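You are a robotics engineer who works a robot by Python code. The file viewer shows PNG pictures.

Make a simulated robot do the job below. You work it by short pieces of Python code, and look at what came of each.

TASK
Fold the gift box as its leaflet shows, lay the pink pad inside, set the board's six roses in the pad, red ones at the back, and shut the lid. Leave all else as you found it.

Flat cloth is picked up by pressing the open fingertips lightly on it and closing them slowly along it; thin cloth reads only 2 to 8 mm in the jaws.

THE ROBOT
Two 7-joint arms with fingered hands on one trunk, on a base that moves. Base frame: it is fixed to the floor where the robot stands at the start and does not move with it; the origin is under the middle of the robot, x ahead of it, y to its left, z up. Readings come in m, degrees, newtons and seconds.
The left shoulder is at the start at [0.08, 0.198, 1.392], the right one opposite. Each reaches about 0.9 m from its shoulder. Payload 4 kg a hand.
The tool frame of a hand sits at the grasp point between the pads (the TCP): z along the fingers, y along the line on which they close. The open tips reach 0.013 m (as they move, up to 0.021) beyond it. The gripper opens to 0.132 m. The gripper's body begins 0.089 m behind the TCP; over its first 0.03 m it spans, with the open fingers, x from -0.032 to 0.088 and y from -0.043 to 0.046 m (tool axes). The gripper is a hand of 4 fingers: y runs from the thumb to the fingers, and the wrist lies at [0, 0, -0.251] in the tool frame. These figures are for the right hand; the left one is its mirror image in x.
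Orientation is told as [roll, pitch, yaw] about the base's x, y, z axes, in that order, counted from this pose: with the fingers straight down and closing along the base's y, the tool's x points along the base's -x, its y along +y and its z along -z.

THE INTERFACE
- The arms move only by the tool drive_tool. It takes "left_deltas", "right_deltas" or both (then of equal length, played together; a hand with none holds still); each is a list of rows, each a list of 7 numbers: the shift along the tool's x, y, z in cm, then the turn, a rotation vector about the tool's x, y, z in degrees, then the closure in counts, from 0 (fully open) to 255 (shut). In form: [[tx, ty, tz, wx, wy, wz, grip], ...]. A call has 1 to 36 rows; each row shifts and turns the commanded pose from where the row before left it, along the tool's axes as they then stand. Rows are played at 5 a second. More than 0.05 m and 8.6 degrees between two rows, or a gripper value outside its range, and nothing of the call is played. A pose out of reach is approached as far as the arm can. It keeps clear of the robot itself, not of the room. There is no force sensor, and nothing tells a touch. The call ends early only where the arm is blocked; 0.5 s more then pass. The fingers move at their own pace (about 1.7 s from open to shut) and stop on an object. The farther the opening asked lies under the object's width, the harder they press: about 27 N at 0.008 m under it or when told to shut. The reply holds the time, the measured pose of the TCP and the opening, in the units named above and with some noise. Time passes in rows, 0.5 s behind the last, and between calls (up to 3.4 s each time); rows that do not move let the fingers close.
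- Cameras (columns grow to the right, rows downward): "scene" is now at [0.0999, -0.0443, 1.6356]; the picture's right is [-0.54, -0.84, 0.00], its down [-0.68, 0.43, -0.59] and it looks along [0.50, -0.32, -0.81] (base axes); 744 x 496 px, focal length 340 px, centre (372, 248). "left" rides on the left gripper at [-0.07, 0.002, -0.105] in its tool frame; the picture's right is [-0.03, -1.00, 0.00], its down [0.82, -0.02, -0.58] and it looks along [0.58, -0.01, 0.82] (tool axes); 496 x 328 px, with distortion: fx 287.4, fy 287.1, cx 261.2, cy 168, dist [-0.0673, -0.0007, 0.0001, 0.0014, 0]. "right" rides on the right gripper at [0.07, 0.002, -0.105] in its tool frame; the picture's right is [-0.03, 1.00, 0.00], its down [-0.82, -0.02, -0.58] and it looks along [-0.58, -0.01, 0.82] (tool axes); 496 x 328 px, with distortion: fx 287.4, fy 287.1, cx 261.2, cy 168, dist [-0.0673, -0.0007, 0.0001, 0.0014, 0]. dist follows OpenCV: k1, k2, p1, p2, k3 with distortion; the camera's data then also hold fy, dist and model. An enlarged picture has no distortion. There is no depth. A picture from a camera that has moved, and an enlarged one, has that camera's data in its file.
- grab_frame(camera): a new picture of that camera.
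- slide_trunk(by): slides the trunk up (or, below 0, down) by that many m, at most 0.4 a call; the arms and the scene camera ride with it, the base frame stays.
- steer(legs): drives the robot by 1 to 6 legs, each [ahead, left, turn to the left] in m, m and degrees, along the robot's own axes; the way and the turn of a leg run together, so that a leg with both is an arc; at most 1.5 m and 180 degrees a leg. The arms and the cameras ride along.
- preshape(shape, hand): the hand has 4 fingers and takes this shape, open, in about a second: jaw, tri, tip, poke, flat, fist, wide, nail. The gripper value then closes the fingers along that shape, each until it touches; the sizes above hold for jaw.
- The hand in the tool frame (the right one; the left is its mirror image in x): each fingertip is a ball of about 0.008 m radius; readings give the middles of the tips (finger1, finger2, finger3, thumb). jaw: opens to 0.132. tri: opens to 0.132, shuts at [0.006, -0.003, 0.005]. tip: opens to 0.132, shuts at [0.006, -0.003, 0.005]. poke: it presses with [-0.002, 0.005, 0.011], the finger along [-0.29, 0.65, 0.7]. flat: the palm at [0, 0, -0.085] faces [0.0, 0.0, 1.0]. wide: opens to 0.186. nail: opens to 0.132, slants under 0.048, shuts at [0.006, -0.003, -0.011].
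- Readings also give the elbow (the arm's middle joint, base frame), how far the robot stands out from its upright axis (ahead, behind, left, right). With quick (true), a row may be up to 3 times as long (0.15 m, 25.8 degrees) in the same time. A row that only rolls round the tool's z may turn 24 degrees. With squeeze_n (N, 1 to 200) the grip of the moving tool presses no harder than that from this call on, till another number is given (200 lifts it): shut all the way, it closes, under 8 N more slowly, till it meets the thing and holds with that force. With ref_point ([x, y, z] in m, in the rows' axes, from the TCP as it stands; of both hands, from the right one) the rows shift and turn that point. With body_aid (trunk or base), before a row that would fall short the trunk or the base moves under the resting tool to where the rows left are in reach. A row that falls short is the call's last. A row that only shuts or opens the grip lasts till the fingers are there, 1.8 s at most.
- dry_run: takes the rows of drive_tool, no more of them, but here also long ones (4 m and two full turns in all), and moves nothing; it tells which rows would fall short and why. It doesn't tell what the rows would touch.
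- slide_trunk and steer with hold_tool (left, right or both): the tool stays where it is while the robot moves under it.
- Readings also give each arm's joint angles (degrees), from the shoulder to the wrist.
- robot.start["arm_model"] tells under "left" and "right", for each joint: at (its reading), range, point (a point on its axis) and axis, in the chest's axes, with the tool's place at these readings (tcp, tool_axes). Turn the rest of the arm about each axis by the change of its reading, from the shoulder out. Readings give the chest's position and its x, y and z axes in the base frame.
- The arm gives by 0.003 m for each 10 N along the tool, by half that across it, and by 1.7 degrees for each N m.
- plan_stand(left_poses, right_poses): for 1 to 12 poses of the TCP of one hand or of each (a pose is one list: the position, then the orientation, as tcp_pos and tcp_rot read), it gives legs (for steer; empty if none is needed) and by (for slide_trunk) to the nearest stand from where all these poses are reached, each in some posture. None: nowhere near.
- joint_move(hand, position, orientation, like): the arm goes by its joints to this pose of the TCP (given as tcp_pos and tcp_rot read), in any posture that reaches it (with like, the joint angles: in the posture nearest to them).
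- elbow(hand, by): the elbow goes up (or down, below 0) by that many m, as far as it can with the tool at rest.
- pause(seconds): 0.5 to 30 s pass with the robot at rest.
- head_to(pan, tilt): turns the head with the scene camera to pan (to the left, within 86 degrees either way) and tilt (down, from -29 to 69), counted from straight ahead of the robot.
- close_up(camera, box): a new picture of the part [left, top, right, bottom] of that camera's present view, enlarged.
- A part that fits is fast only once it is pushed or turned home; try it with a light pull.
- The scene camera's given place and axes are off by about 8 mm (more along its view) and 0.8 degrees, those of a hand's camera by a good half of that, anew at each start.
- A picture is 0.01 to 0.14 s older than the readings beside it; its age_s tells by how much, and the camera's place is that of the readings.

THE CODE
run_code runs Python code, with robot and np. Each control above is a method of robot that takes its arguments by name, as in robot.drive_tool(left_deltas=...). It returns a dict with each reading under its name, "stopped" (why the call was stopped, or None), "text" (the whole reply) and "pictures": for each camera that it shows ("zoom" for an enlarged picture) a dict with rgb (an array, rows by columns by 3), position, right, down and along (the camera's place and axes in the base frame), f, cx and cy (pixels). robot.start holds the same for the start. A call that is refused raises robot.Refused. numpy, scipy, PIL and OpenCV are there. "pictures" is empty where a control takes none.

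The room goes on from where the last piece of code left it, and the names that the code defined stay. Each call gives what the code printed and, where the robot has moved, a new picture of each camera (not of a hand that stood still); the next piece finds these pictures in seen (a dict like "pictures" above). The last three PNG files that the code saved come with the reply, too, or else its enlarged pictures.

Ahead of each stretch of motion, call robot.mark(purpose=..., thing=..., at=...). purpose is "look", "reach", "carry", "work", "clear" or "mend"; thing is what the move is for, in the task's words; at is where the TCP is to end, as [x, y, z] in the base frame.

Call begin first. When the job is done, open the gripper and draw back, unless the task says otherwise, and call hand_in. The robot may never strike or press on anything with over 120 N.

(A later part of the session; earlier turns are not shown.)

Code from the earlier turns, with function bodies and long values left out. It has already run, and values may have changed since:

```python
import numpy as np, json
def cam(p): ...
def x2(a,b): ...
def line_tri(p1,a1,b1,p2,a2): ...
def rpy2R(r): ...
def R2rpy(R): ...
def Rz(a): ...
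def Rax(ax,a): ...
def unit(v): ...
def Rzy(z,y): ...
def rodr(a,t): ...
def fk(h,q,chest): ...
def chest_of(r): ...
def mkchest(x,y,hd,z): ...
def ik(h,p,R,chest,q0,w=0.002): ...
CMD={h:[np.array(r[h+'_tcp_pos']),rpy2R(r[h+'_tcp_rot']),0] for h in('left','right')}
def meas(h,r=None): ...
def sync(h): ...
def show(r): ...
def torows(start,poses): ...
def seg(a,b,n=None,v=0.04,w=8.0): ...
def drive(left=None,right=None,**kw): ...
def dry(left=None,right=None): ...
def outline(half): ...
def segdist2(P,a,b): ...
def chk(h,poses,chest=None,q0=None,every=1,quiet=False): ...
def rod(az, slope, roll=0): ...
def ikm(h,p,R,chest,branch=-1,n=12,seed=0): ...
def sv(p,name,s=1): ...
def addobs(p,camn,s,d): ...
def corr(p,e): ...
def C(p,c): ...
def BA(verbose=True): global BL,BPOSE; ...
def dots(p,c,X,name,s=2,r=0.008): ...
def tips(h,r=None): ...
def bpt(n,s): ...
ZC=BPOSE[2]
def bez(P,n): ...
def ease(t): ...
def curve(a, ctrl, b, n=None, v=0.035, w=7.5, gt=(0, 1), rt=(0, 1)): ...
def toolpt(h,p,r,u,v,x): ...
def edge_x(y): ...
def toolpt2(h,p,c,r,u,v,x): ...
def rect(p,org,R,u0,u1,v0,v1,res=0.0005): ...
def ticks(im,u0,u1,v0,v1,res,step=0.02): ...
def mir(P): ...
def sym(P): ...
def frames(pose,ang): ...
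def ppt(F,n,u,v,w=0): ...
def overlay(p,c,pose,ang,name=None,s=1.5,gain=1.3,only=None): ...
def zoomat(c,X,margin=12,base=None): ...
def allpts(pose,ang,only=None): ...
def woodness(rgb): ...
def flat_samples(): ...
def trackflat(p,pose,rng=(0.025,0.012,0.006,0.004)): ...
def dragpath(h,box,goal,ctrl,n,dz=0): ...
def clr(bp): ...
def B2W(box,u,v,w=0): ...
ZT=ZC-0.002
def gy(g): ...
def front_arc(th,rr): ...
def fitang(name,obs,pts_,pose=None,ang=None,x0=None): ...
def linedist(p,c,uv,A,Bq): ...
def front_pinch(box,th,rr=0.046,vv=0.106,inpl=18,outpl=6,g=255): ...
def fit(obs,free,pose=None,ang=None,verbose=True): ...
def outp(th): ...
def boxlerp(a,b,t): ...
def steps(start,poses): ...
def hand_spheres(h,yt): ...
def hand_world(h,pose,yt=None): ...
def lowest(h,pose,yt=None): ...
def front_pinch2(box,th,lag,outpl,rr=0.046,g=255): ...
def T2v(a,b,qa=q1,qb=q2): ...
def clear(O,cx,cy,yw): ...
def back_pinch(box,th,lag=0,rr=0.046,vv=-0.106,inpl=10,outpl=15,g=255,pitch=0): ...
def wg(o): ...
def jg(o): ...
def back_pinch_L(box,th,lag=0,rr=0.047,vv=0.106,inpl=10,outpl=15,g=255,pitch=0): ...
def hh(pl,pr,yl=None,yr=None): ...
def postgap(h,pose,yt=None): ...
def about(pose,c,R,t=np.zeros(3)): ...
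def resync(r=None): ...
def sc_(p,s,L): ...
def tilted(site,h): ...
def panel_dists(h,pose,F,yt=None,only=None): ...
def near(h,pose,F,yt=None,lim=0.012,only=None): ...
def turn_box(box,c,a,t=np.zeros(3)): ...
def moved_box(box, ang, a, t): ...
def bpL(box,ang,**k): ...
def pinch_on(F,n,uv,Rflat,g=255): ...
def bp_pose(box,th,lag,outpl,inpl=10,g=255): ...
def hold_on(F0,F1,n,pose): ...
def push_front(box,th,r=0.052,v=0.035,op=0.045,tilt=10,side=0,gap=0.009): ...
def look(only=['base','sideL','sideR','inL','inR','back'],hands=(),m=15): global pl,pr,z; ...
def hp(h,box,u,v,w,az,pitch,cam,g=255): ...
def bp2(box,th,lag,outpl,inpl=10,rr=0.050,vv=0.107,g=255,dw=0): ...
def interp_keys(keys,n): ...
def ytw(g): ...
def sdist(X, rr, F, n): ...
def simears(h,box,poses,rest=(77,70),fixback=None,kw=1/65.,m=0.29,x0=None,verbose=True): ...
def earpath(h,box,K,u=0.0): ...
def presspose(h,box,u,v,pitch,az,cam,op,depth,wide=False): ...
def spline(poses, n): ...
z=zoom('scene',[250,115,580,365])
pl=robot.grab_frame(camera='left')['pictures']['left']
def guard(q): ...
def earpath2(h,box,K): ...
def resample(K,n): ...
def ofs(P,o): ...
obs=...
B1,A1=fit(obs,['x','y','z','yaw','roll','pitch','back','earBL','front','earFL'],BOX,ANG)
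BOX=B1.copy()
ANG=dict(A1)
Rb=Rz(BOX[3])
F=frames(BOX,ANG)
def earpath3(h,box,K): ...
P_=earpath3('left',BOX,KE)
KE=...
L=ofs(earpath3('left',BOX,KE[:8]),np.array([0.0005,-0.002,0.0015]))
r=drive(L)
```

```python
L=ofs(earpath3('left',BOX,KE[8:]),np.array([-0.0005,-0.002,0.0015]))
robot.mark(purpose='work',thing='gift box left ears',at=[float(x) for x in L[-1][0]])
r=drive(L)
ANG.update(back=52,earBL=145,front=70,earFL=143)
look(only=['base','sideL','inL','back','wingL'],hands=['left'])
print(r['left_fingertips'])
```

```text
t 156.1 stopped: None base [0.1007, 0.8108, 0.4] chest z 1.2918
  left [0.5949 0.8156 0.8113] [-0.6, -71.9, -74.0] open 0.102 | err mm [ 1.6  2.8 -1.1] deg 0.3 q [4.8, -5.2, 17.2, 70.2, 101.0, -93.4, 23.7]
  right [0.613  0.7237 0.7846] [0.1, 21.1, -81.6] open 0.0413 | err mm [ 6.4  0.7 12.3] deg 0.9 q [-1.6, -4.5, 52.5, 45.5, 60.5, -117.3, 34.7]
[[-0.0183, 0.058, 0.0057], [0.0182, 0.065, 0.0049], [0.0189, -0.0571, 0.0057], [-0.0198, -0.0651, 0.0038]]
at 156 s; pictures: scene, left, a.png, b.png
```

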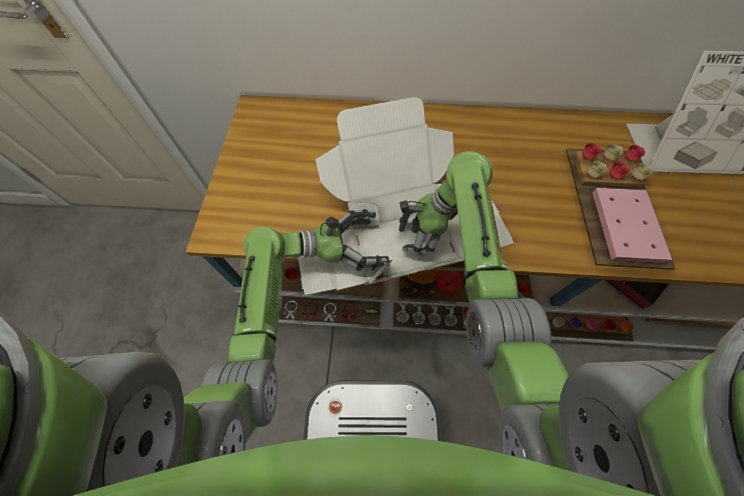

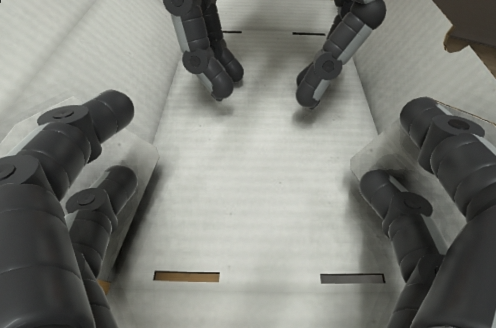

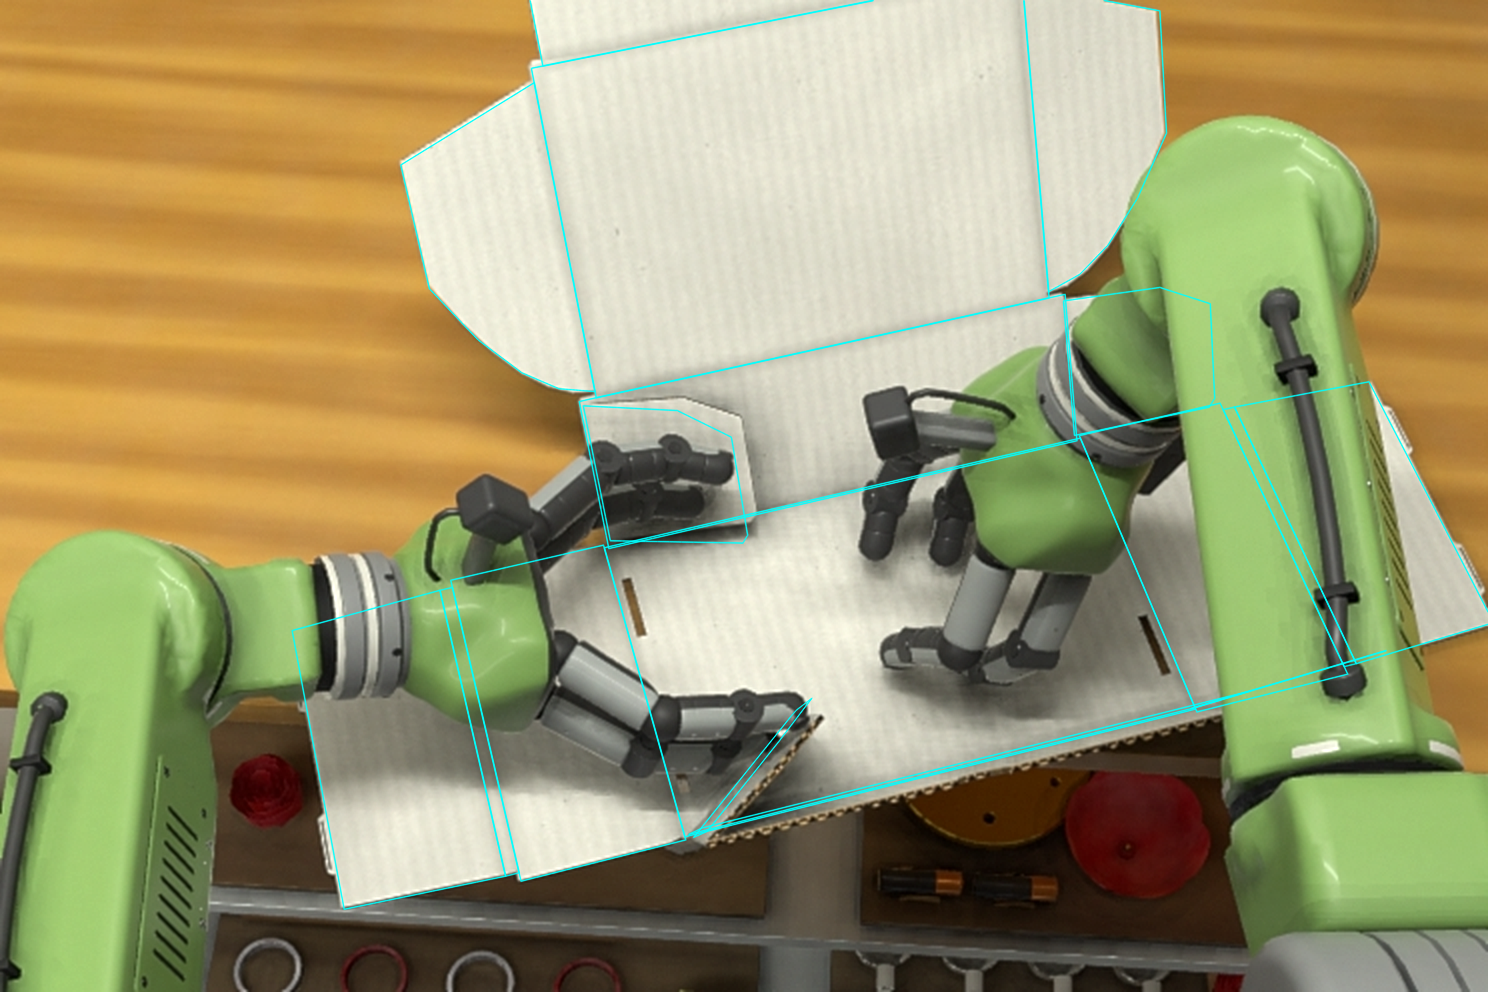

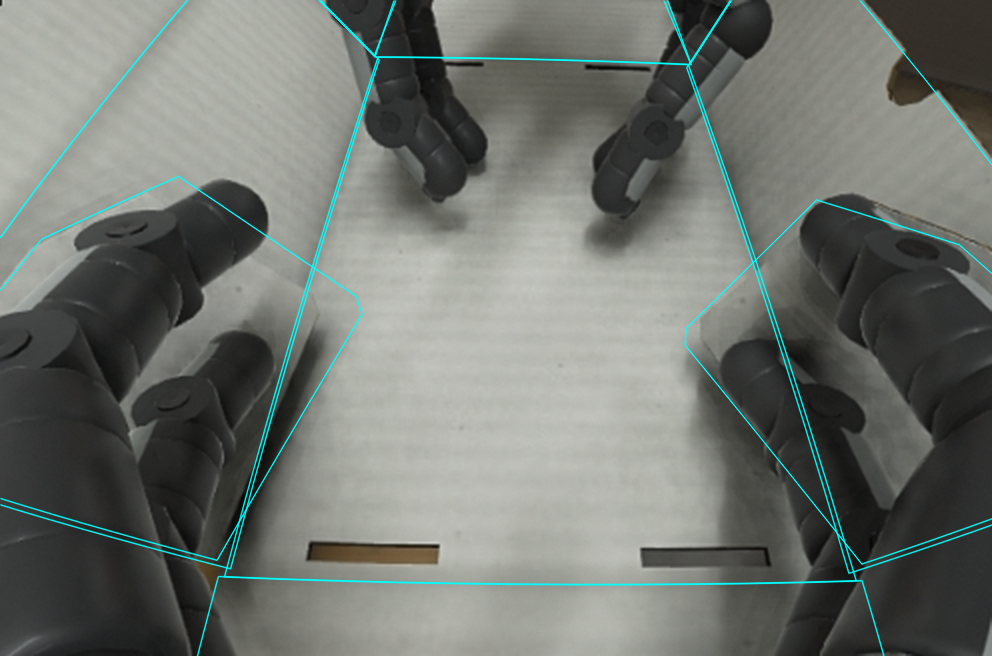

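```python
O=0.075; YT=O/2+0.008; gO=wg(O)
def tipose(h,box,u,tip,pitch,which,op=None,az=0):
    # pose with the lower(-1) / upper(+1) pair's tip centres at tip=(v,w); camera toward the robot
    op=O if op is None else op; yt=op/2+0.008; a=np.radians(pitch)
    zz=np.array([-np.cos(a),-np.sin(a)]); yy=np.array([-np.sin(a),np.cos(a)])
    c=np.array(tip)-which*yt*yy-0.005*zz
    return hp(h,box,u,c[0],c[1],az,pitch,90,wg(op))
def tableclear(h,pose,yt):
    X,rr,H=hand_world(h,pose,yt); dx=(0.517+0.052*X[:,1])-X[:,0]; dz=X[:,2]-ZT
    d=np.where((dx>0)&(dz>0),np.hypot(dx,dz),np.maximum(dx,dz))-rr; return round(float(d.min()),3)
k0=tuple(CMD['left'])
k1=hp('left',BOX,0.007,.115,.05,0,18,0,wg(0.066))
k2=hp('left',BOX,0.002,.19,.066,0,17,12,wg(0.066))
k3=hp('left',BOX,-0.008,.275,.072,0,10,70,gO)
k4=tipose('left',BOX,-0.012,(0.300,-0.008),4,-1)
k5=tipose('left',BOX,-0.012,(0.288,-0.019),3,-1)
k6=tipose('left',BOX,-0.012,(0.256,-0.019),3,-1)
L=spline([k0,k1,k2,k3,k4,k5,k6],18)
steps(CMD['left'],L); o=chk('left',L,every=3); print([round(guard(x[0]),2) for x in o])
Fr=frames(BOX,dict(ANG,back=62,front=79,earBL=86,earFL=82))
for p in L: print(np.round(Rb.T@(p[0]-BOX[:3]),3),tableclear('left',p,ytw(p[2])),near('left',p,Fr,yt=ytw(p[2]),lim=0.012))
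```

```text
max step cm 3.5 deg 6.1
0 [0.585 0.844 0.812] q [ 10  -6  18  71 103 -99  24] e 0.0mm 0.0 post 1.351 dq 5 elbow [0.23 1.02 0.97] wr [0.52 1.07 0.89]
3 [0.555 0.927 0.828] q [  24   -8   19   73  113 -120   18] e 0.0mm 0.0 post 1.428 dq 5 elbow [0.22 1.03 0.97] wr [0.49 1.16 0.9 ]
6 [0.543 0.959 0.832] q [  31   -7   17   73  119 -128    2] e 0.0mm 0.0 post 1.458 dq 5 elbow [0.22 1.04 0.97] wr [0.47 1.19 0.89]
9 [0.534 0.98  0.833] q [  35   -4   15   71  125 -135  -13] e 0.0mm 0.0 post 1.477 dq 5 elbow [0.22 1.04 0.97] wr [0.46 1.22 0.89]
12 [0.526 0.999 0.834] q [  38   -1   13   68  131 -143  -28] e 0.0mm 0.0 post 1.496 dq 5 elbow [0.23 1.05 0.97] wr [0.46 1.24 0.88]
15 [0.515 1.024 0.808] q [  43    7    6   56  136 -150  -50] e 0.0mm 0.0 post 1.510 dq 9 elbow [0.25 1.08 0.97] wr [0.45 1.26 0.83]
17 [0.526 0.983 0.789] q [  36    9    1   54  130 -138  -66] e 0.0mm 0.0 post 1.480 dq 8 elbow [0.25 1.07 0.97] wr [0.46 1.23 0.8 ]
[np.float64(0.02), np.float64(0.03), np.float64(0.05), np.float64(0.06), np.float64(0.06), np.float64(0.06), np.float64(0.06), np.float64(0.06), np.float64(0.05), np.float64(0.04), np.float64(0.04), np.float64(0.03), np.float64(0.01), np.float64(-0.0), np.float64(-0.04), np.float64(-0.09), np.float64(-0.14), np.float64(-0.1)]
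[0.007 0.109 0.05 ] 0.025 {'earBL': (-11, (-18, 48, -17)), 'earFL': (-10, (18, -47, -10))}
[0.006 0.144 0.054] 0.032 {'earBL': (2, (-18, 41, 5)), 'earFL': (1, (-18, -41, 5))}
[0.003 0.178 0.063] 0.045 {}
[0.001 0.197 0.067] 0.052 {}
[-0.     0.21   0.068] 0.052 {}
[-0.001  0.221  0.069] 0.052 {}
[-0.002  0.231  0.07 ] 0.052 {}
[-0.003  0.239  0.07 ] 0.051 {}
[-0.004  0.246  0.071] 0.049 {}
[-0.005  0.253  0.071] 0.047 {}
[-0.006  0.259  0.072] 0.045 {}
[-0.007  0.266  0.072] 0.043 {}
[-0.008  0.274  0.072] 0.042 {}
[-0.009  0.283  0.069] 0.04 {}
[-0.011  0.294  0.059] 0.036 {}
[-0.012  0.301  0.046] 0.032 {}
[-0.012  0.291  0.027] 0.026 {}
[-0.012  0.259  0.027] 0.016 {'inL': (8, (-18, -47, -2))}
at 156 s; pictures: none, as the robot has not moved
```

```python
L=spline([k0,k1,k2,k3,k4,k5,k6],16); steps(CMD['left'],L)
robot.mark(purpose='reach',thing='gift box left side wall',at=[float(x) for x in L[-1][0]])
r=drive(L)
ANG.update(back=62,front=79,earBL=86,earFL=82)
look(only=['base','sideL','inL','back','wingL'],hands=['left'],m=25)
print(r['left_fingertips'],(tips('left')-BOX[:3])@Rb)
```

```text
max step cm 4.1 deg 6.9
t 159.9 stopped: None base [0.1007, 0.8108, 0.4] chest z 1.2918
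  left [0.5264 0.9854 0.7854] [87.2, 0.1, -164.7] open 0.0732 | err mm [ 0.4  2.1 -3.2] deg 0.4 q [37.1, 9.8, 1.6, 52.1, 130.3, -139.1, -66.0]
  right [0.6133 0.7239 0.7845] [0.4, 21.2, -81.4] open 0.0413 | err mm [ 6.7  0.9 12.2] deg 0.9 q [-1.6, -4.7, 52.5, 45.7, 60.4, -117.0, 34.5]
[[-0.0177, 0.0452, 0.0049], [0.0183, 0.0447, 0.0054], [0.018, -0.0442, 0.0053], [-0.0192, -0.0458, 0.0055]] [[-0.0288  0.2535  0.0684]
 [ 0.0072  0.2528  0.0679]
 [ 0.007   0.2572 -0.0209]
 [-0.0302  0.2573 -0.0225]]
at 160 s; pictures: scene, left, a.png, b.png
```

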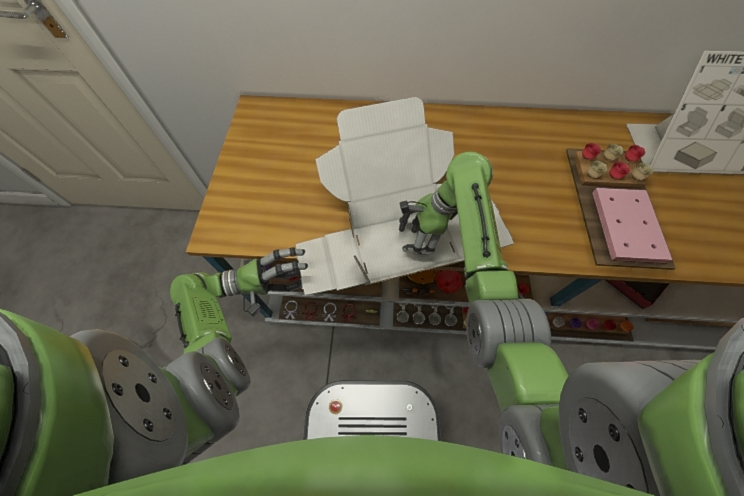

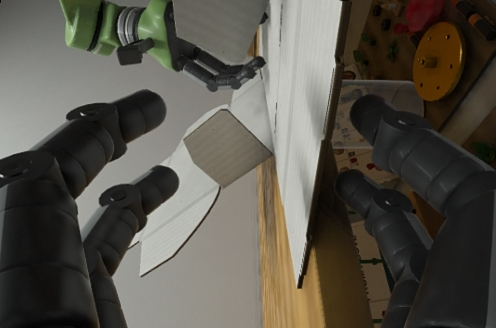

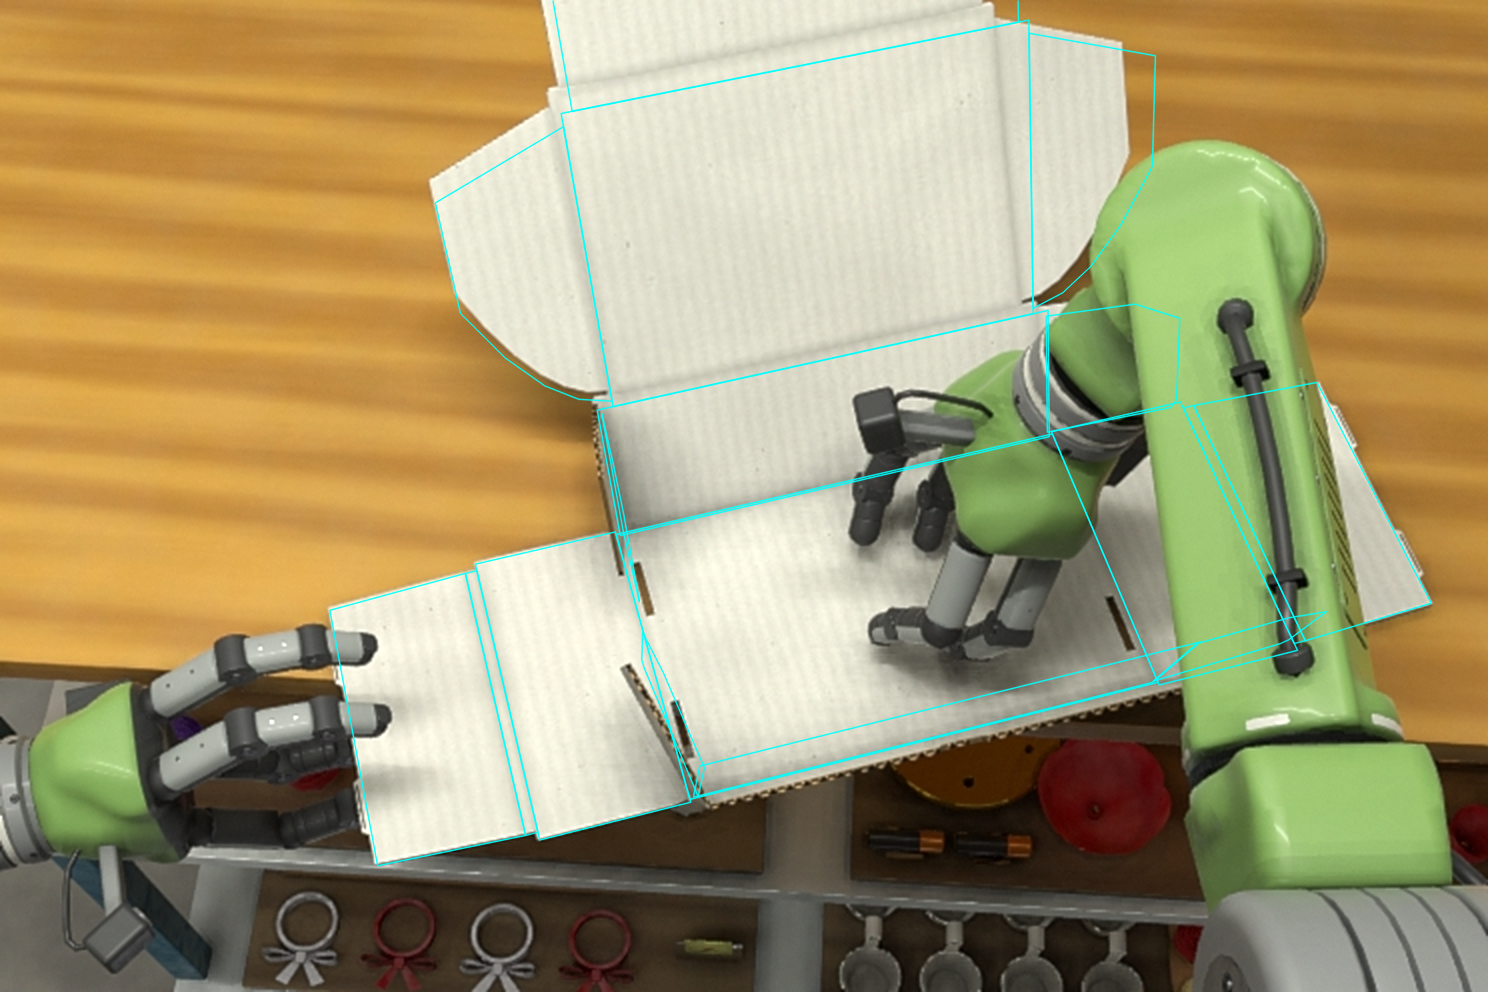

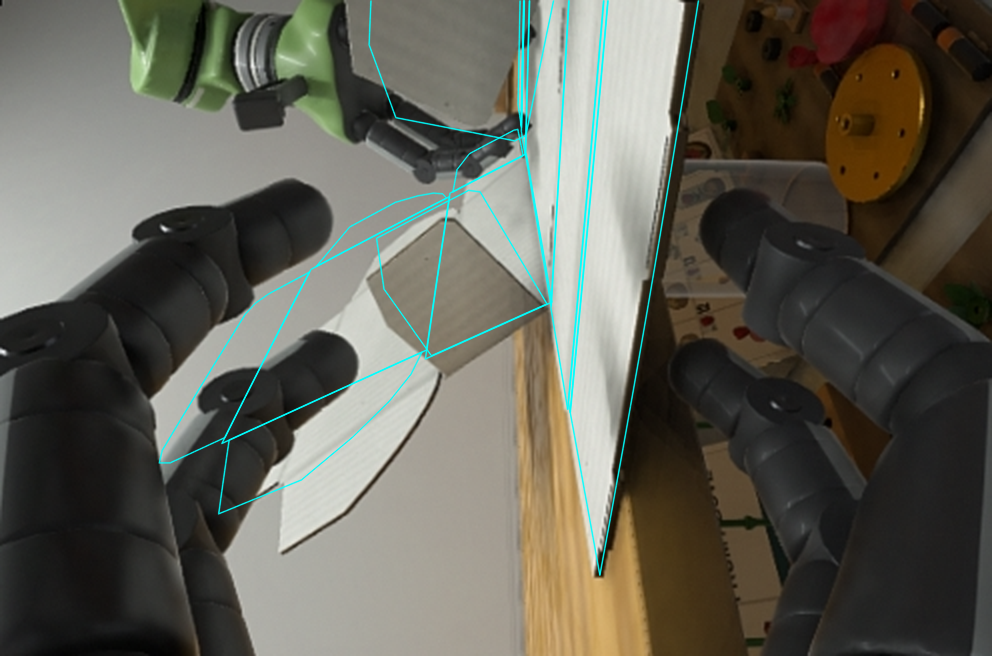

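```python
obs=sc_(z,2,[((329,607),'inL',(0.0703,0.2705)),((376,865),'inL',(-0.0703,0.2705)),((430,180),'wingL',(0.2695,0.173)),((1121,42),'wingR',(0.2695,-0.173)),((644,589),'base',(0.0405,0.114)),((1120,624),'base',(-0.0405,-0.114)),((1432,603),'inR',(-0.0703,-0.2705)),
 ((800,782),'front',(-0.149,0.118),(-0.149,-0.118)),((1150,696),'front',(-0.149,0.118),(-0.149,-0.118)),((625,666),'earFL',(-0.131,0.189)),((621,573),'earBL',(0.083,0.189))])
obs+=[(pl,'left',(367/2,280/2),'earBL',(0.144,0.1645)),(pl,'left',(382/2,243/2),'earBL',(0.131,0.189)) if False else (pl,'left',(455/2,218/2),'earBL',(0.083,0.189)),(pl,'left',(443/2,376/2),'back',(0.15,0.118))]
obs=[o for o in obs if not(o[1]=='left' and o[3]=='earBL' and o[4]==(0.144,0.1645))]
B1,A1=fit(obs,['x','y','z','yaw','roll','pitch','back','earBL','front','earFL'],BOX,dict(ANG,back=52,front=65))
BOX=B1.copy(); BOX[4:]=0; BOX[2]=ZC; ANG=dict(A1); Rb=Rz(BOX[3]); F=frames(BOX,ANG)
def ubt(tip,az,pitch,g=0):
    p=hp('left',BOX,0,0,0,az,pitch,0,g); return (BOX[:3]+Rb@np.array(tip)-p[1]@np.array([-0.018,0.101,-0.0125]),p[1],g)
k0=tuple(CMD['left'])
kA=tipose('left',BOX,-0.012,(0.296,-0.014),4,-1)
kB=hp('left',BOX,-0.008,.300,.066,0,8,78,gO)
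kC=hp('left',BOX,0.02,.225,.07,-7,16,18,wg(0.11))
kD=ubt((0.143,0.140,0.053),-14,18)
kE=ubt((0.141,0.106,0.050),-14,18)
L=spline([k0,kA,kB,kC,kD,kE],19); steps(CMD['left'],L); o=chk('left',L,every=4)
for p in L: print(np.round(Rb.T@(p[0]-BOX[:3]),3),int(p[2]),tableclear('left',p,ytw(p[2])),near('left',p,F,yt=ytw(p[2]),lim=0.010))
kF=ubt((0.086,0.106,0.052),-14,18); kG=ubt((0.084,0.107,0.053),0,18)
for p,b in((kF,90),(kG,92)): print(near('left',p,frames(BOX,dict(ANG,back=b)),yt=0.101,lim=0.012))
```

```text
{'x': np.float64(608.5), 'y': np.float64(737.8), 'z': np.float64(761.0), 'yaw': np.float64(15.4), 'roll': np.float64(-0.2), 'pitch': np.float64(0.1), 'back': np.float64(52.0), 'earBL': np.float64(82.2), 'front': np.float64(64.6), 'earFL': np.float64(72.7)} res mm [ 0.5  1.2  1.  -0.5 -0.5  0.8  1.4 -0.1 -0.3 -0.1 -0.3 -0.4 -0.9  0.3 -0.4  0.  -0.1 -0.5 -0.2  1.   0.6 -1.9 -1.6  0.2]
max step cm 3.5 deg 5.4
0 [0.519 1.017 0.792] q [  41   11    3   50  133 -146  -61] e 0.0mm 0.0 post 1.510 dq 7 elbow [0.26 1.09 0.97] wr [0.45 1.26 0.81]
4 [0.524 1.024 0.829] q [  41    2   14   61  135 -149  -28] e 0.0mm 0.0 post 1.510 dq 5 elbow [0.24 1.07 0.97] wr [0.46 1.26 0.87]
8 [0.537 1.007 0.831] q [  37    1   18   62  129 -144   -8] e 0.0mm 0.0 post 1.505 dq 5 elbow [0.25 1.07 0.98] wr [0.48 1.25 0.89]
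12 [0.558 0.976 0.832] q [  30    1   20   61  123 -137   10] e 0.0mm 0.0 post 1.476 dq 5 elbow [0.26 1.06 0.98] wr [0.52 1.21 0.9 ]
16 [0.599 0.92  0.802] q [  19   14   13   47  112 -125   19] e 0.0mm 0.0 post 1.429 dq 6 elbow [0.32 1.06 1.  ] wr [0.59 1.16 0.88]
18 [0.616 0.869 0.791] q [  12   19   10   42  108 -115   17] e 0.0mm 0.0 post 1.381 dq 5 elbow [0.34 1.05 1.  ] wr [0.61 1.11 0.87]
[-0.012  0.293  0.03 ] 152 0.025 {}
[-0.011  0.299  0.04 ] 152 0.029 {}
[-0.009  0.3    0.059] 152 0.034 {}
[-0.007  0.3    0.066] 150 0.038 {}
[-0.006  0.298  0.067] 146 0.041 {}
[-0.004  0.295  0.068] 142 0.043 {}
[-0.002  0.291  0.068] 137 0.045 {}
[0.    0.285 0.069] 133 0.048 {}
[0.002 0.278 0.069] 128 0.05 {}
[0.005 0.271 0.069] 124 0.051 {}
[0.008 0.262 0.07 ] 120 0.053 {}
[0.011 0.253 0.07 ] 115 0.054 {}
[0.014 0.243 0.07 ] 111 0.055 {}
[0.018 0.232 0.07 ] 106 0.055 {}
[0.022 0.22  0.069] 91 0.057 {}
[0.031 0.202 0.056] 59 0.045 {}
[0.04  0.178 0.04 ] 26 0.025 {'inL': (9, (18, -91, -6)), 'wingL': (10, (-18, 91, -6))}
[0.044 0.154 0.031] 0 0.011 {'sideL': (9, (18, -101, -12)), 'topL': (9, (18, -101, -12)), 'inL': (9, (18, -96, -19)), 'wingL': (7, (-18, 96, -19))}
[0.041 0.124 0.029] 0 0.009 {'back': (1, (-18, 90, -25)), 'lid': (4, (-18, 90, -25)), 'earBL': (3, (-18, 85, -32)), 'sideL': (7, (18, -101, -12)), 'wingL': (-3, (-18, 85, -32))}
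{'base': (11, (18, 96, -19)), 'back': (-8, (-18, 90, -25)), 'lid': (9, (-18, 90, -25)), 'earBL': (-7, (-18, 90, -25)), 'sideL': (11, (18, 96, -19)), 'wingL': (11, (-18, 85, -32))}
{'base': (11, (18, 96, -19)), 'front': (-8, (-18, -90, -25)), 'back': (-9, (-18, 90, -25)), 'lid': (8, (-18, 90, -25)), 'earBL': (-10, (-18, 90, -25)), 'earFL': (-7, (-18, -90, -25)), 'sideL': (10, (18, 96, -19)), 'wingL': (10, (-18, 85, -32))}
at 160 s; pictures: none, as the robot has not moved
```

```python
def hand_spheres(h,yt):
    ys=[0.005,0.052,0.074,0.101]; I=lambda a: np.interp(yt,ys,a)
    J=[(yt,I([.004,.005,.005,-.012]),.0087),(I([.018,.055,.073,.095]),I([-.0175,-.017,-.0186,-.034]),.011),(I([.034,.054,.060,.071]),I([-.0455,-.048,-.050,-.060]),.0125),(.032,-.092,.012)]
    out=[]
    for sx in(-.018,.018):
        for sy in(-1,1):
            for a,b in zip(J,J[1:]):
                for t in(0,.33,.66): out.append([sx,sy*(a[0]+(b[0]-a[0])*t),a[1]+(b[1]-a[1])*t,a[2] if t==0 else (0.009 if a is J[0] else 0.0105)])
    for x in(-.02,0,.02):
        for y in(-.031,0,.031):
            for z in(-.102,-.125): out.append([x,y,z,.015])
    k=1 if h=='right' else -1
    for y in(-.008,.008):
        for z in(-.11,-.133): out.append([-k*.04,y,z,.007])
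    out+=[[k*.072,0,-.108,.02],[k*.05,0,-.12,.01],[0,0,-.15,.036],[0,0,-.18,.036],[0,0,-.21,.045],[0,0,-.251,.06]]
    return np.array(out)
offL=np.array([-0.0005,-0.002,0.002])
kD=ubt((0.141,0.140,0.054),-14,18); kE=ubt((0.139,0.107,0.051),-14,18)
L=spline([k0]+ofs([kA,kB,kC,kD,kE],offL),16); steps(CMD['left'],L)
for p in L[-4:]: print(np.round(Rb.T@(p[0]-BOX[:3]),3),int(p[2]),tableclear('left',p,ytw(p[2])),near('left',p,F,yt=ytw(p[2]),lim=0.010))
robot.mark(purpose='reach',thing='gift box left end',at=[float(x) for x in L[-1][0]])
r=drive(L)
look(only=['base','sideL','inL','back','wingL'],hands=['left'],m=25)
print(r['left_fingertips'],(tips('left')-BOX[:3])@Rb)
```

```text
max step cm 3.7 deg 6.4
[0.024 0.211 0.067] 78 0.055 {}
[0.034 0.186 0.049] 39 0.036 {}
[0.04  0.157 0.035] 1 0.015 {'wingL': (6, (-18, 99, -19))}
[0.038 0.124 0.032] 0 0.012 {'back': (6, (-18, 97, -27)), 'lid': (4, (-18, 99, -19)), 'earBL': (9, (-18, 97, -27)), 'sideL': (10, (18, -101, -12)), 'wingL': (-5, (-18, 87, -43))}
t 164.3 stopped: None base [0.1007, 0.8108, 0.4] chest z 1.2883
  left [0.6123 0.8695 0.7916] [0.3, -71.9, -89.2] open 0.1855 | err mm [-0.6  2.4 -2.3] deg 0.3 q [12.2, 16.3, 12.1, 44.0, 108.3, -116.8, 18.6]
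  right [0.6126 0.7233 0.7845] [0.1, 21.1, -81.6] open 0.0412 | err mm [ 6.   0.3 12.2] deg 0.9 q [-1.6, -4.9, 53.0, 45.8, 60.7, -117.6, 35.0]
[[-0.0186, 0.0996, -0.0099], [0.0187, 0.1022, -0.0136], [0.0182, -0.1009, -0.0121], [-0.0187, -0.1007, -0.0143]] [[ 0.1359  0.1049  0.0506]
 [ 0.1422  0.1189  0.0163]
 [-0.055   0.1675  0.016 ]
 [-0.0571  0.1584  0.0518]]
at 164 s; pictures: scene, left, a.png, b.png
```

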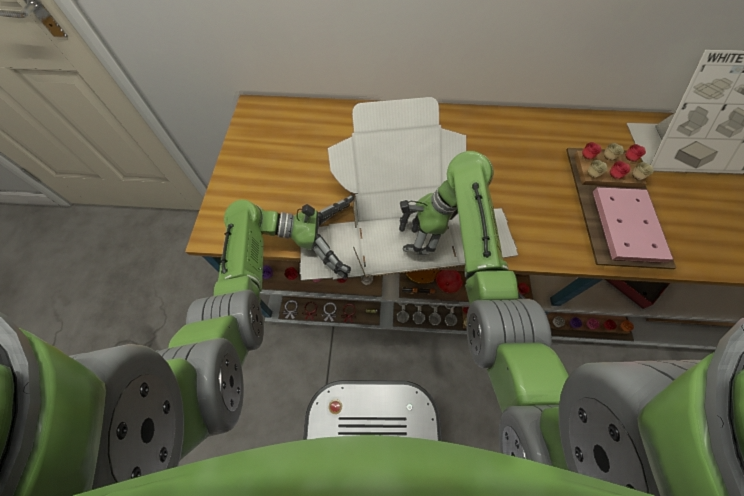

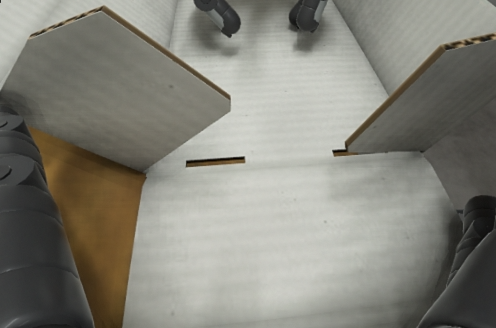

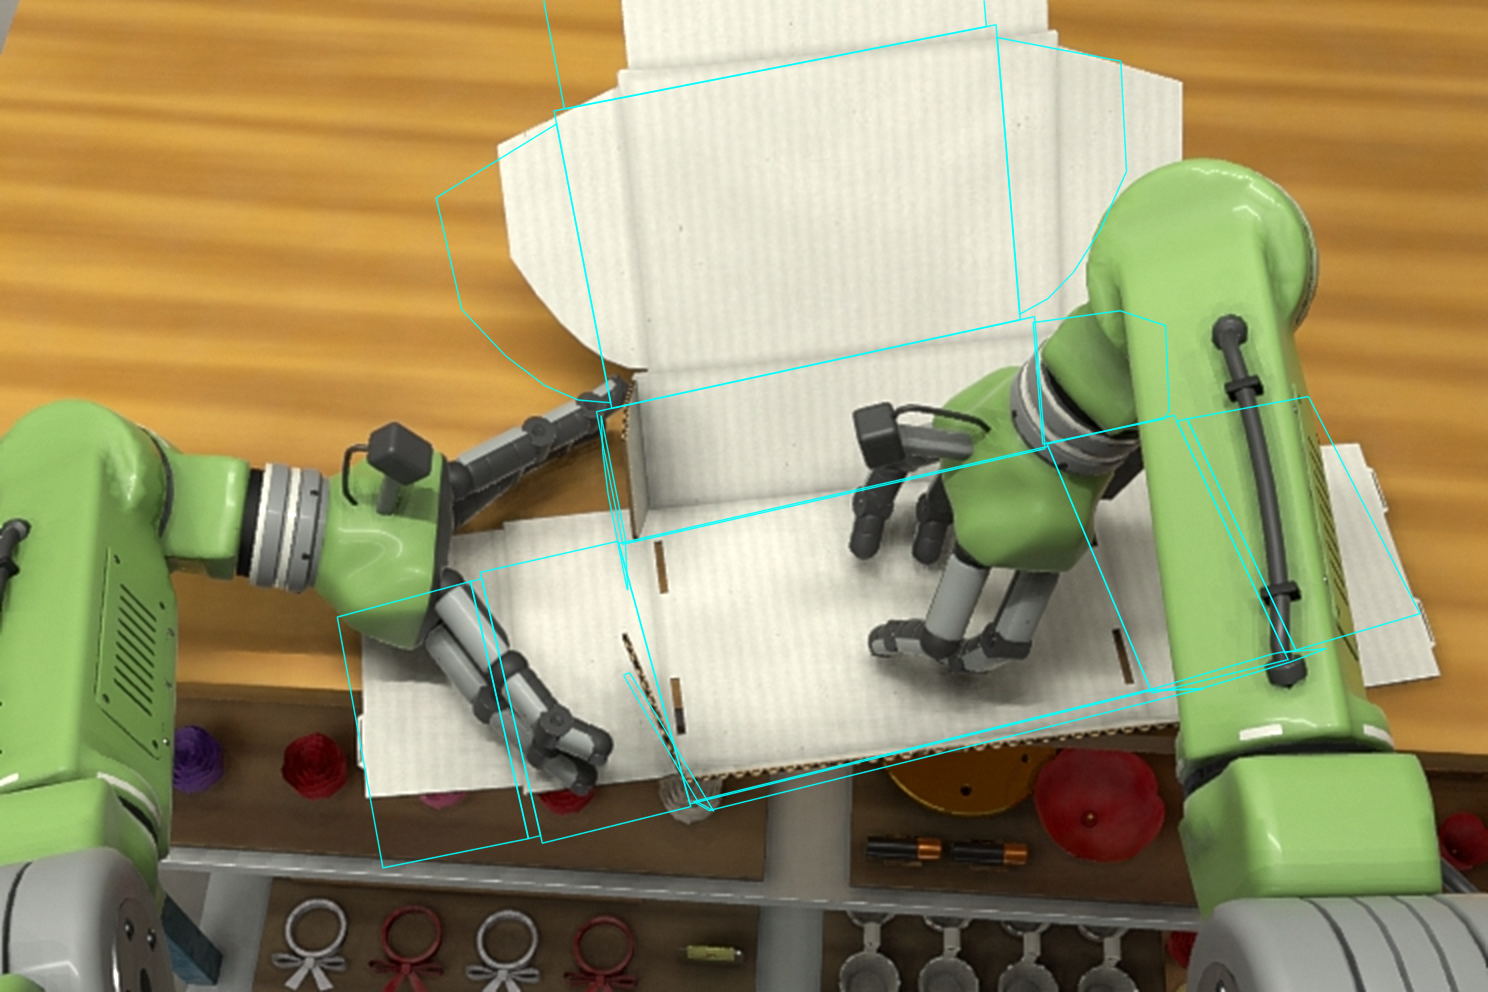

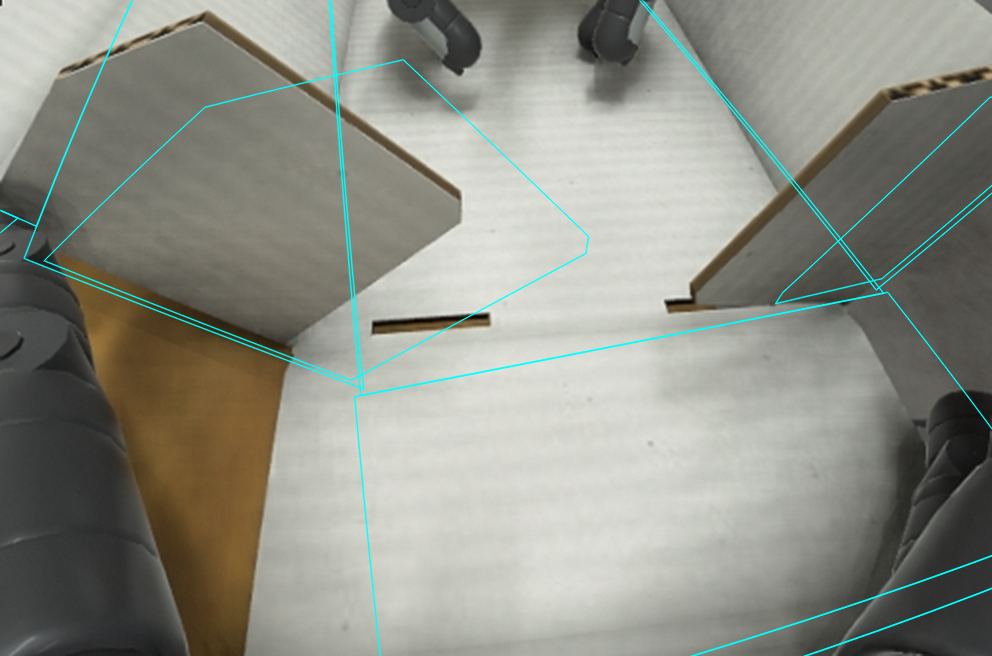

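```python
obs=sc_(z,2,[((366,797),'inL',(-0.0703,0.2705)),((497,147),'wingL',(0.2695,0.173)),((1182,83),'wingR',(0.2695,-0.173)),((661,567),'base',(0.0405,0.114)),((678,706),'base',(-0.0405,0.114)),((1122,656),'base',(-0.0405,-0.114)),((1439,676),'inR',(-0.0703,-0.2705)),((1358,444),'inR',(0.0703,-0.2705)),
 ((800,766),'front',(-0.149,0.118),(-0.149,-0.118)),((1150,729),'front',(-0.149,0.118),(-0.149,-0.118)),((625,635),'earFL',(-0.131,0.189))])
obs+=[(pl,'left',(205/2,14/2),'earBL',(0.131,0.189)),(pl,'left',(461/2,195/2),'earBL',(0.083,0.189)),(pl,'left',(431/2,324/2),'base',(0.0405,0.114)),(pl,'left',(692/2,287/2),'earFL',(-0.083,0.189)),(pl,'left',(888/2,92/2),'earFL',(-0.131,0.189))]
B1,A1=fit(obs,['x','y','z','yaw','roll','pitch','back','earBL','front','earFL'],[0.615,0.735,ZC,7,0,0],ANG)
BOX=B1.copy(); BOX[4:]=0; BOX[2]=ZC; ANG=dict(A1); Rb=Rz(BOX[3]); F=frames(BOX,ANG)
T=tips('left'); print((T-BOX[:3])@Rb); print((T-F['back'][1])@F['back'][0]); print(near('left',meas('left')+(0,),F,yt=0.101))
print((tips('right')-BOX[:3])@Rb)
z2=zoomat('scene',T[:2],14); sv(z2,'a.png',1.5)
```

```text
{'x': np.float64(610.6), 'y': np.float64(732.7), 'z': np.float64(762.8), 'yaw': np.float64(7.6), 'roll': np.float64(-0.1), 'pitch': np.float64(0.3), 'back': np.float64(46.8), 'earBL': np.float64(83.2), 'front': np.float64(64.1), 'earFL': np.float64(73.9)} res mm [ 0.3  0.4  0.2 -0.9  0.1 -0.9 -0.2  0.5 -0.1  0.5  0.4  0.7  0.1 -0.3 -0.3  0.8 -0.7  0.6 -0.2 -0.6  0.1  0.3 -0.2 -0.2 -0.8  0.1 -0.2 -0.2  0.2 -0.2]
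[[ 0.1191  0.1277  0.0506]
 [ 0.1235  0.1424  0.0163]
 [-0.0785  0.1639  0.016 ]
 [-0.0794  0.1546  0.0518]]
[[ 0.1432  0.1277  0.0029]
 [ 0.1212  0.1424 -0.0237]
 [-0.0174  0.1639  0.1232]
 [ 0.008   0.1546  0.1484]]
{'back': (3, (-18, 101, -12)), 'lid': (12, (-18, 101, -12)), 'earBL': (3, (-18, 101, -12)), 'sideL': (8, (18, -101, -12)), 'wingL': (6, (-18, 101, -12))}
[[ 0.0281  0.0095  0.0243]
 [ 0.0289 -0.0245  0.0112]
 [-0.0281 -0.0248  0.0119]
 [-0.0271  0.0091  0.0254]]
at 164 s; pictures: a.png
```

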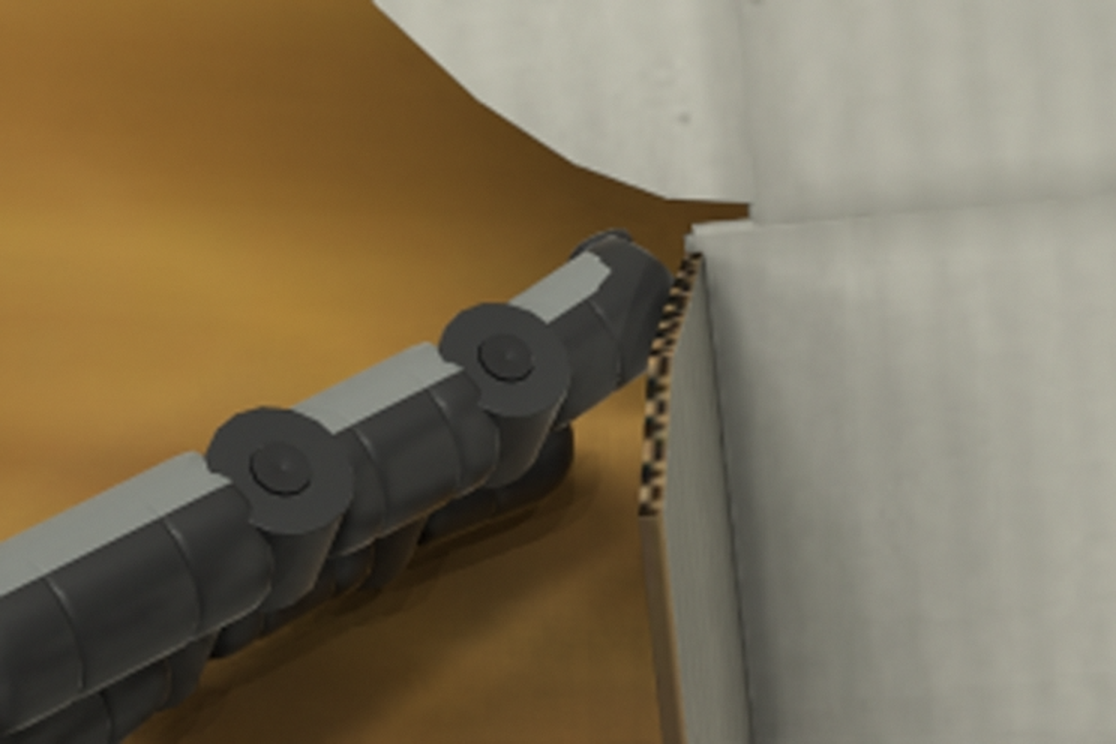

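```python
def ubt(tip,az,pitch,roll=0,g=0):
    p=hp('left',BOX,0,0,0,az,pitch,-roll,g); return (BOX[:3]+Rb@np.array(tip)-p[1]@np.array([-0.018,0.101,-0.0125]),p[1],g)
names=['back','lid','wingL','earBL','earFL','front','sideL','inL','base']
def clr(p,F_):
    d=panel_dists('left',p,F_,0.101,names); return min(min(v[0] for v in d.values()),tableclear('left',p,0.101))
res=[]
for az in(-12,-6,0):
  for pt in(8,14):
    for ro in(0,10,20,28):
      best=max((clr(ubt((u,0.107,w),az,pt,ro),F),u,w) for u in(0.136,0.144,0.152) for w in(0.044,0.048,0.052))
      res.append((round(best[0],4),az,pt,ro,best[1],best[2]))
res.sort(reverse=True); print(res[:10])
p=ubt((res[0][4],0.107,res[0][5]),*res[0][1:4]); print(near('left',p,F,0.101),Rb.T@p[1])
```

```text
[(np.float64(0.0002), -12, 14, 0, 0.152, 0.044), (np.float64(-0.0002), -12, 8, 20, 0.144, 0.044), (np.float64(-0.0003), -12, 8, 10, 0.144, 0.044), (np.float64(-0.0004), -12, 8, 0, 0.152, 0.052), (np.float64(-0.0016), -6, 8, 28, 0.152, 0.044), (np.float64(-0.0016), -12, 8, 28, 0.152, 0.044), (np.float64(-0.0019), 0, 8, 28, 0.144, 0.044), (np.float64(-0.0026), -12, 14, 10, 0.136, 0.044), (np.float64(-0.0033), -12, 14, 20, 0.144, 0.044), (np.float64(-0.0038), 0, 14, 20, 0.152, 0.044)]
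{'earFL': (8, (-18, -101, -12)), 'sideL': (0, (18, -101, -12)), 'topL': (8, (18, -71, -60)), 'inL': (4, (40, -8, -110)), 'wingL': (3, (-18, 87, -43))} [[ 0.0503  0.9781 -0.2017]
 [ 0.2366 -0.2079 -0.9491]
 [-0.9703  0.     -0.2419]]
at 164 s; pictures: none, as the robot has not moved
```

```python
k0=tuple(CMD['left'])
k1=ubt((0.124,0.137,0.049),-8,15,4); k2=ubt((0.146,0.134,0.046),-11,11,11); k3=ubt((0.147,0.109,0.0455),-12,10,12)
for p in(k1,k2,k3): print(near('left',p,F,0.101),tableclear('left',p,0.101))
L=spline([k0]+ofs([k1,k2,k3],offL),5); steps(CMD['left'],L)
robot.mark(purpose='mend',thing='gift box back wall',at=[float(x) for x in L[-1][0]])
r=drive(L)
look(only=['base','sideL','inL','back','wingL'],hands=['left'],m=25)
T=tips('left'); print((T-BOX[:3])@Rb)
z2=zoomat('scene',T[:2],14); sv(z2,'c.png',1.5)
```

```text
{'back': (10, (-18, 101, -12)), 'earBL': (10, (-18, 101, -12)), 'wingL': (8, (-18, 101, -12))} 0.007
{'wingL': (9, (-18, 99, -19))} 0.005
{'back': (11, (-18, 97, -27)), 'lid': (9, (-18, 99, -19)), 'earFL': (2, (-18, -101, -12)), 'wingL': (0, (-18, 87, -43))} 0.004
max step cm 2.2 deg 3.5
t 165.8 stopped: None base [0.1007, 0.8108, 0.4] chest z 1.2878
  left [0.6329 0.8785 0.8046] [-41.2, -74.8, -51.2] open 0.1855 | err mm [-5.2 25.3 -6. ] deg 2.4 q [13.0, 44.6, -5.7, 15.7, 111.3, -119.2, 12.4]
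  right [0.6111 0.7226 0.7835] [0.0, 21.0, -81.7] open 0.0414 | err mm [ 4.5 -0.4 11.2] deg 1.0 q [-1.6, -4.8, 52.8, 45.5, 60.7, -117.7, 35.0]
[[ 0.1406  0.1304  0.0447]
 [ 0.1409  0.1431  0.0097]
 [-0.0569  0.1728  0.045 ]
 [-0.0513  0.1667  0.081 ]]
at 166 s; pictures: scene, left, a.png, b.png, c.png
```

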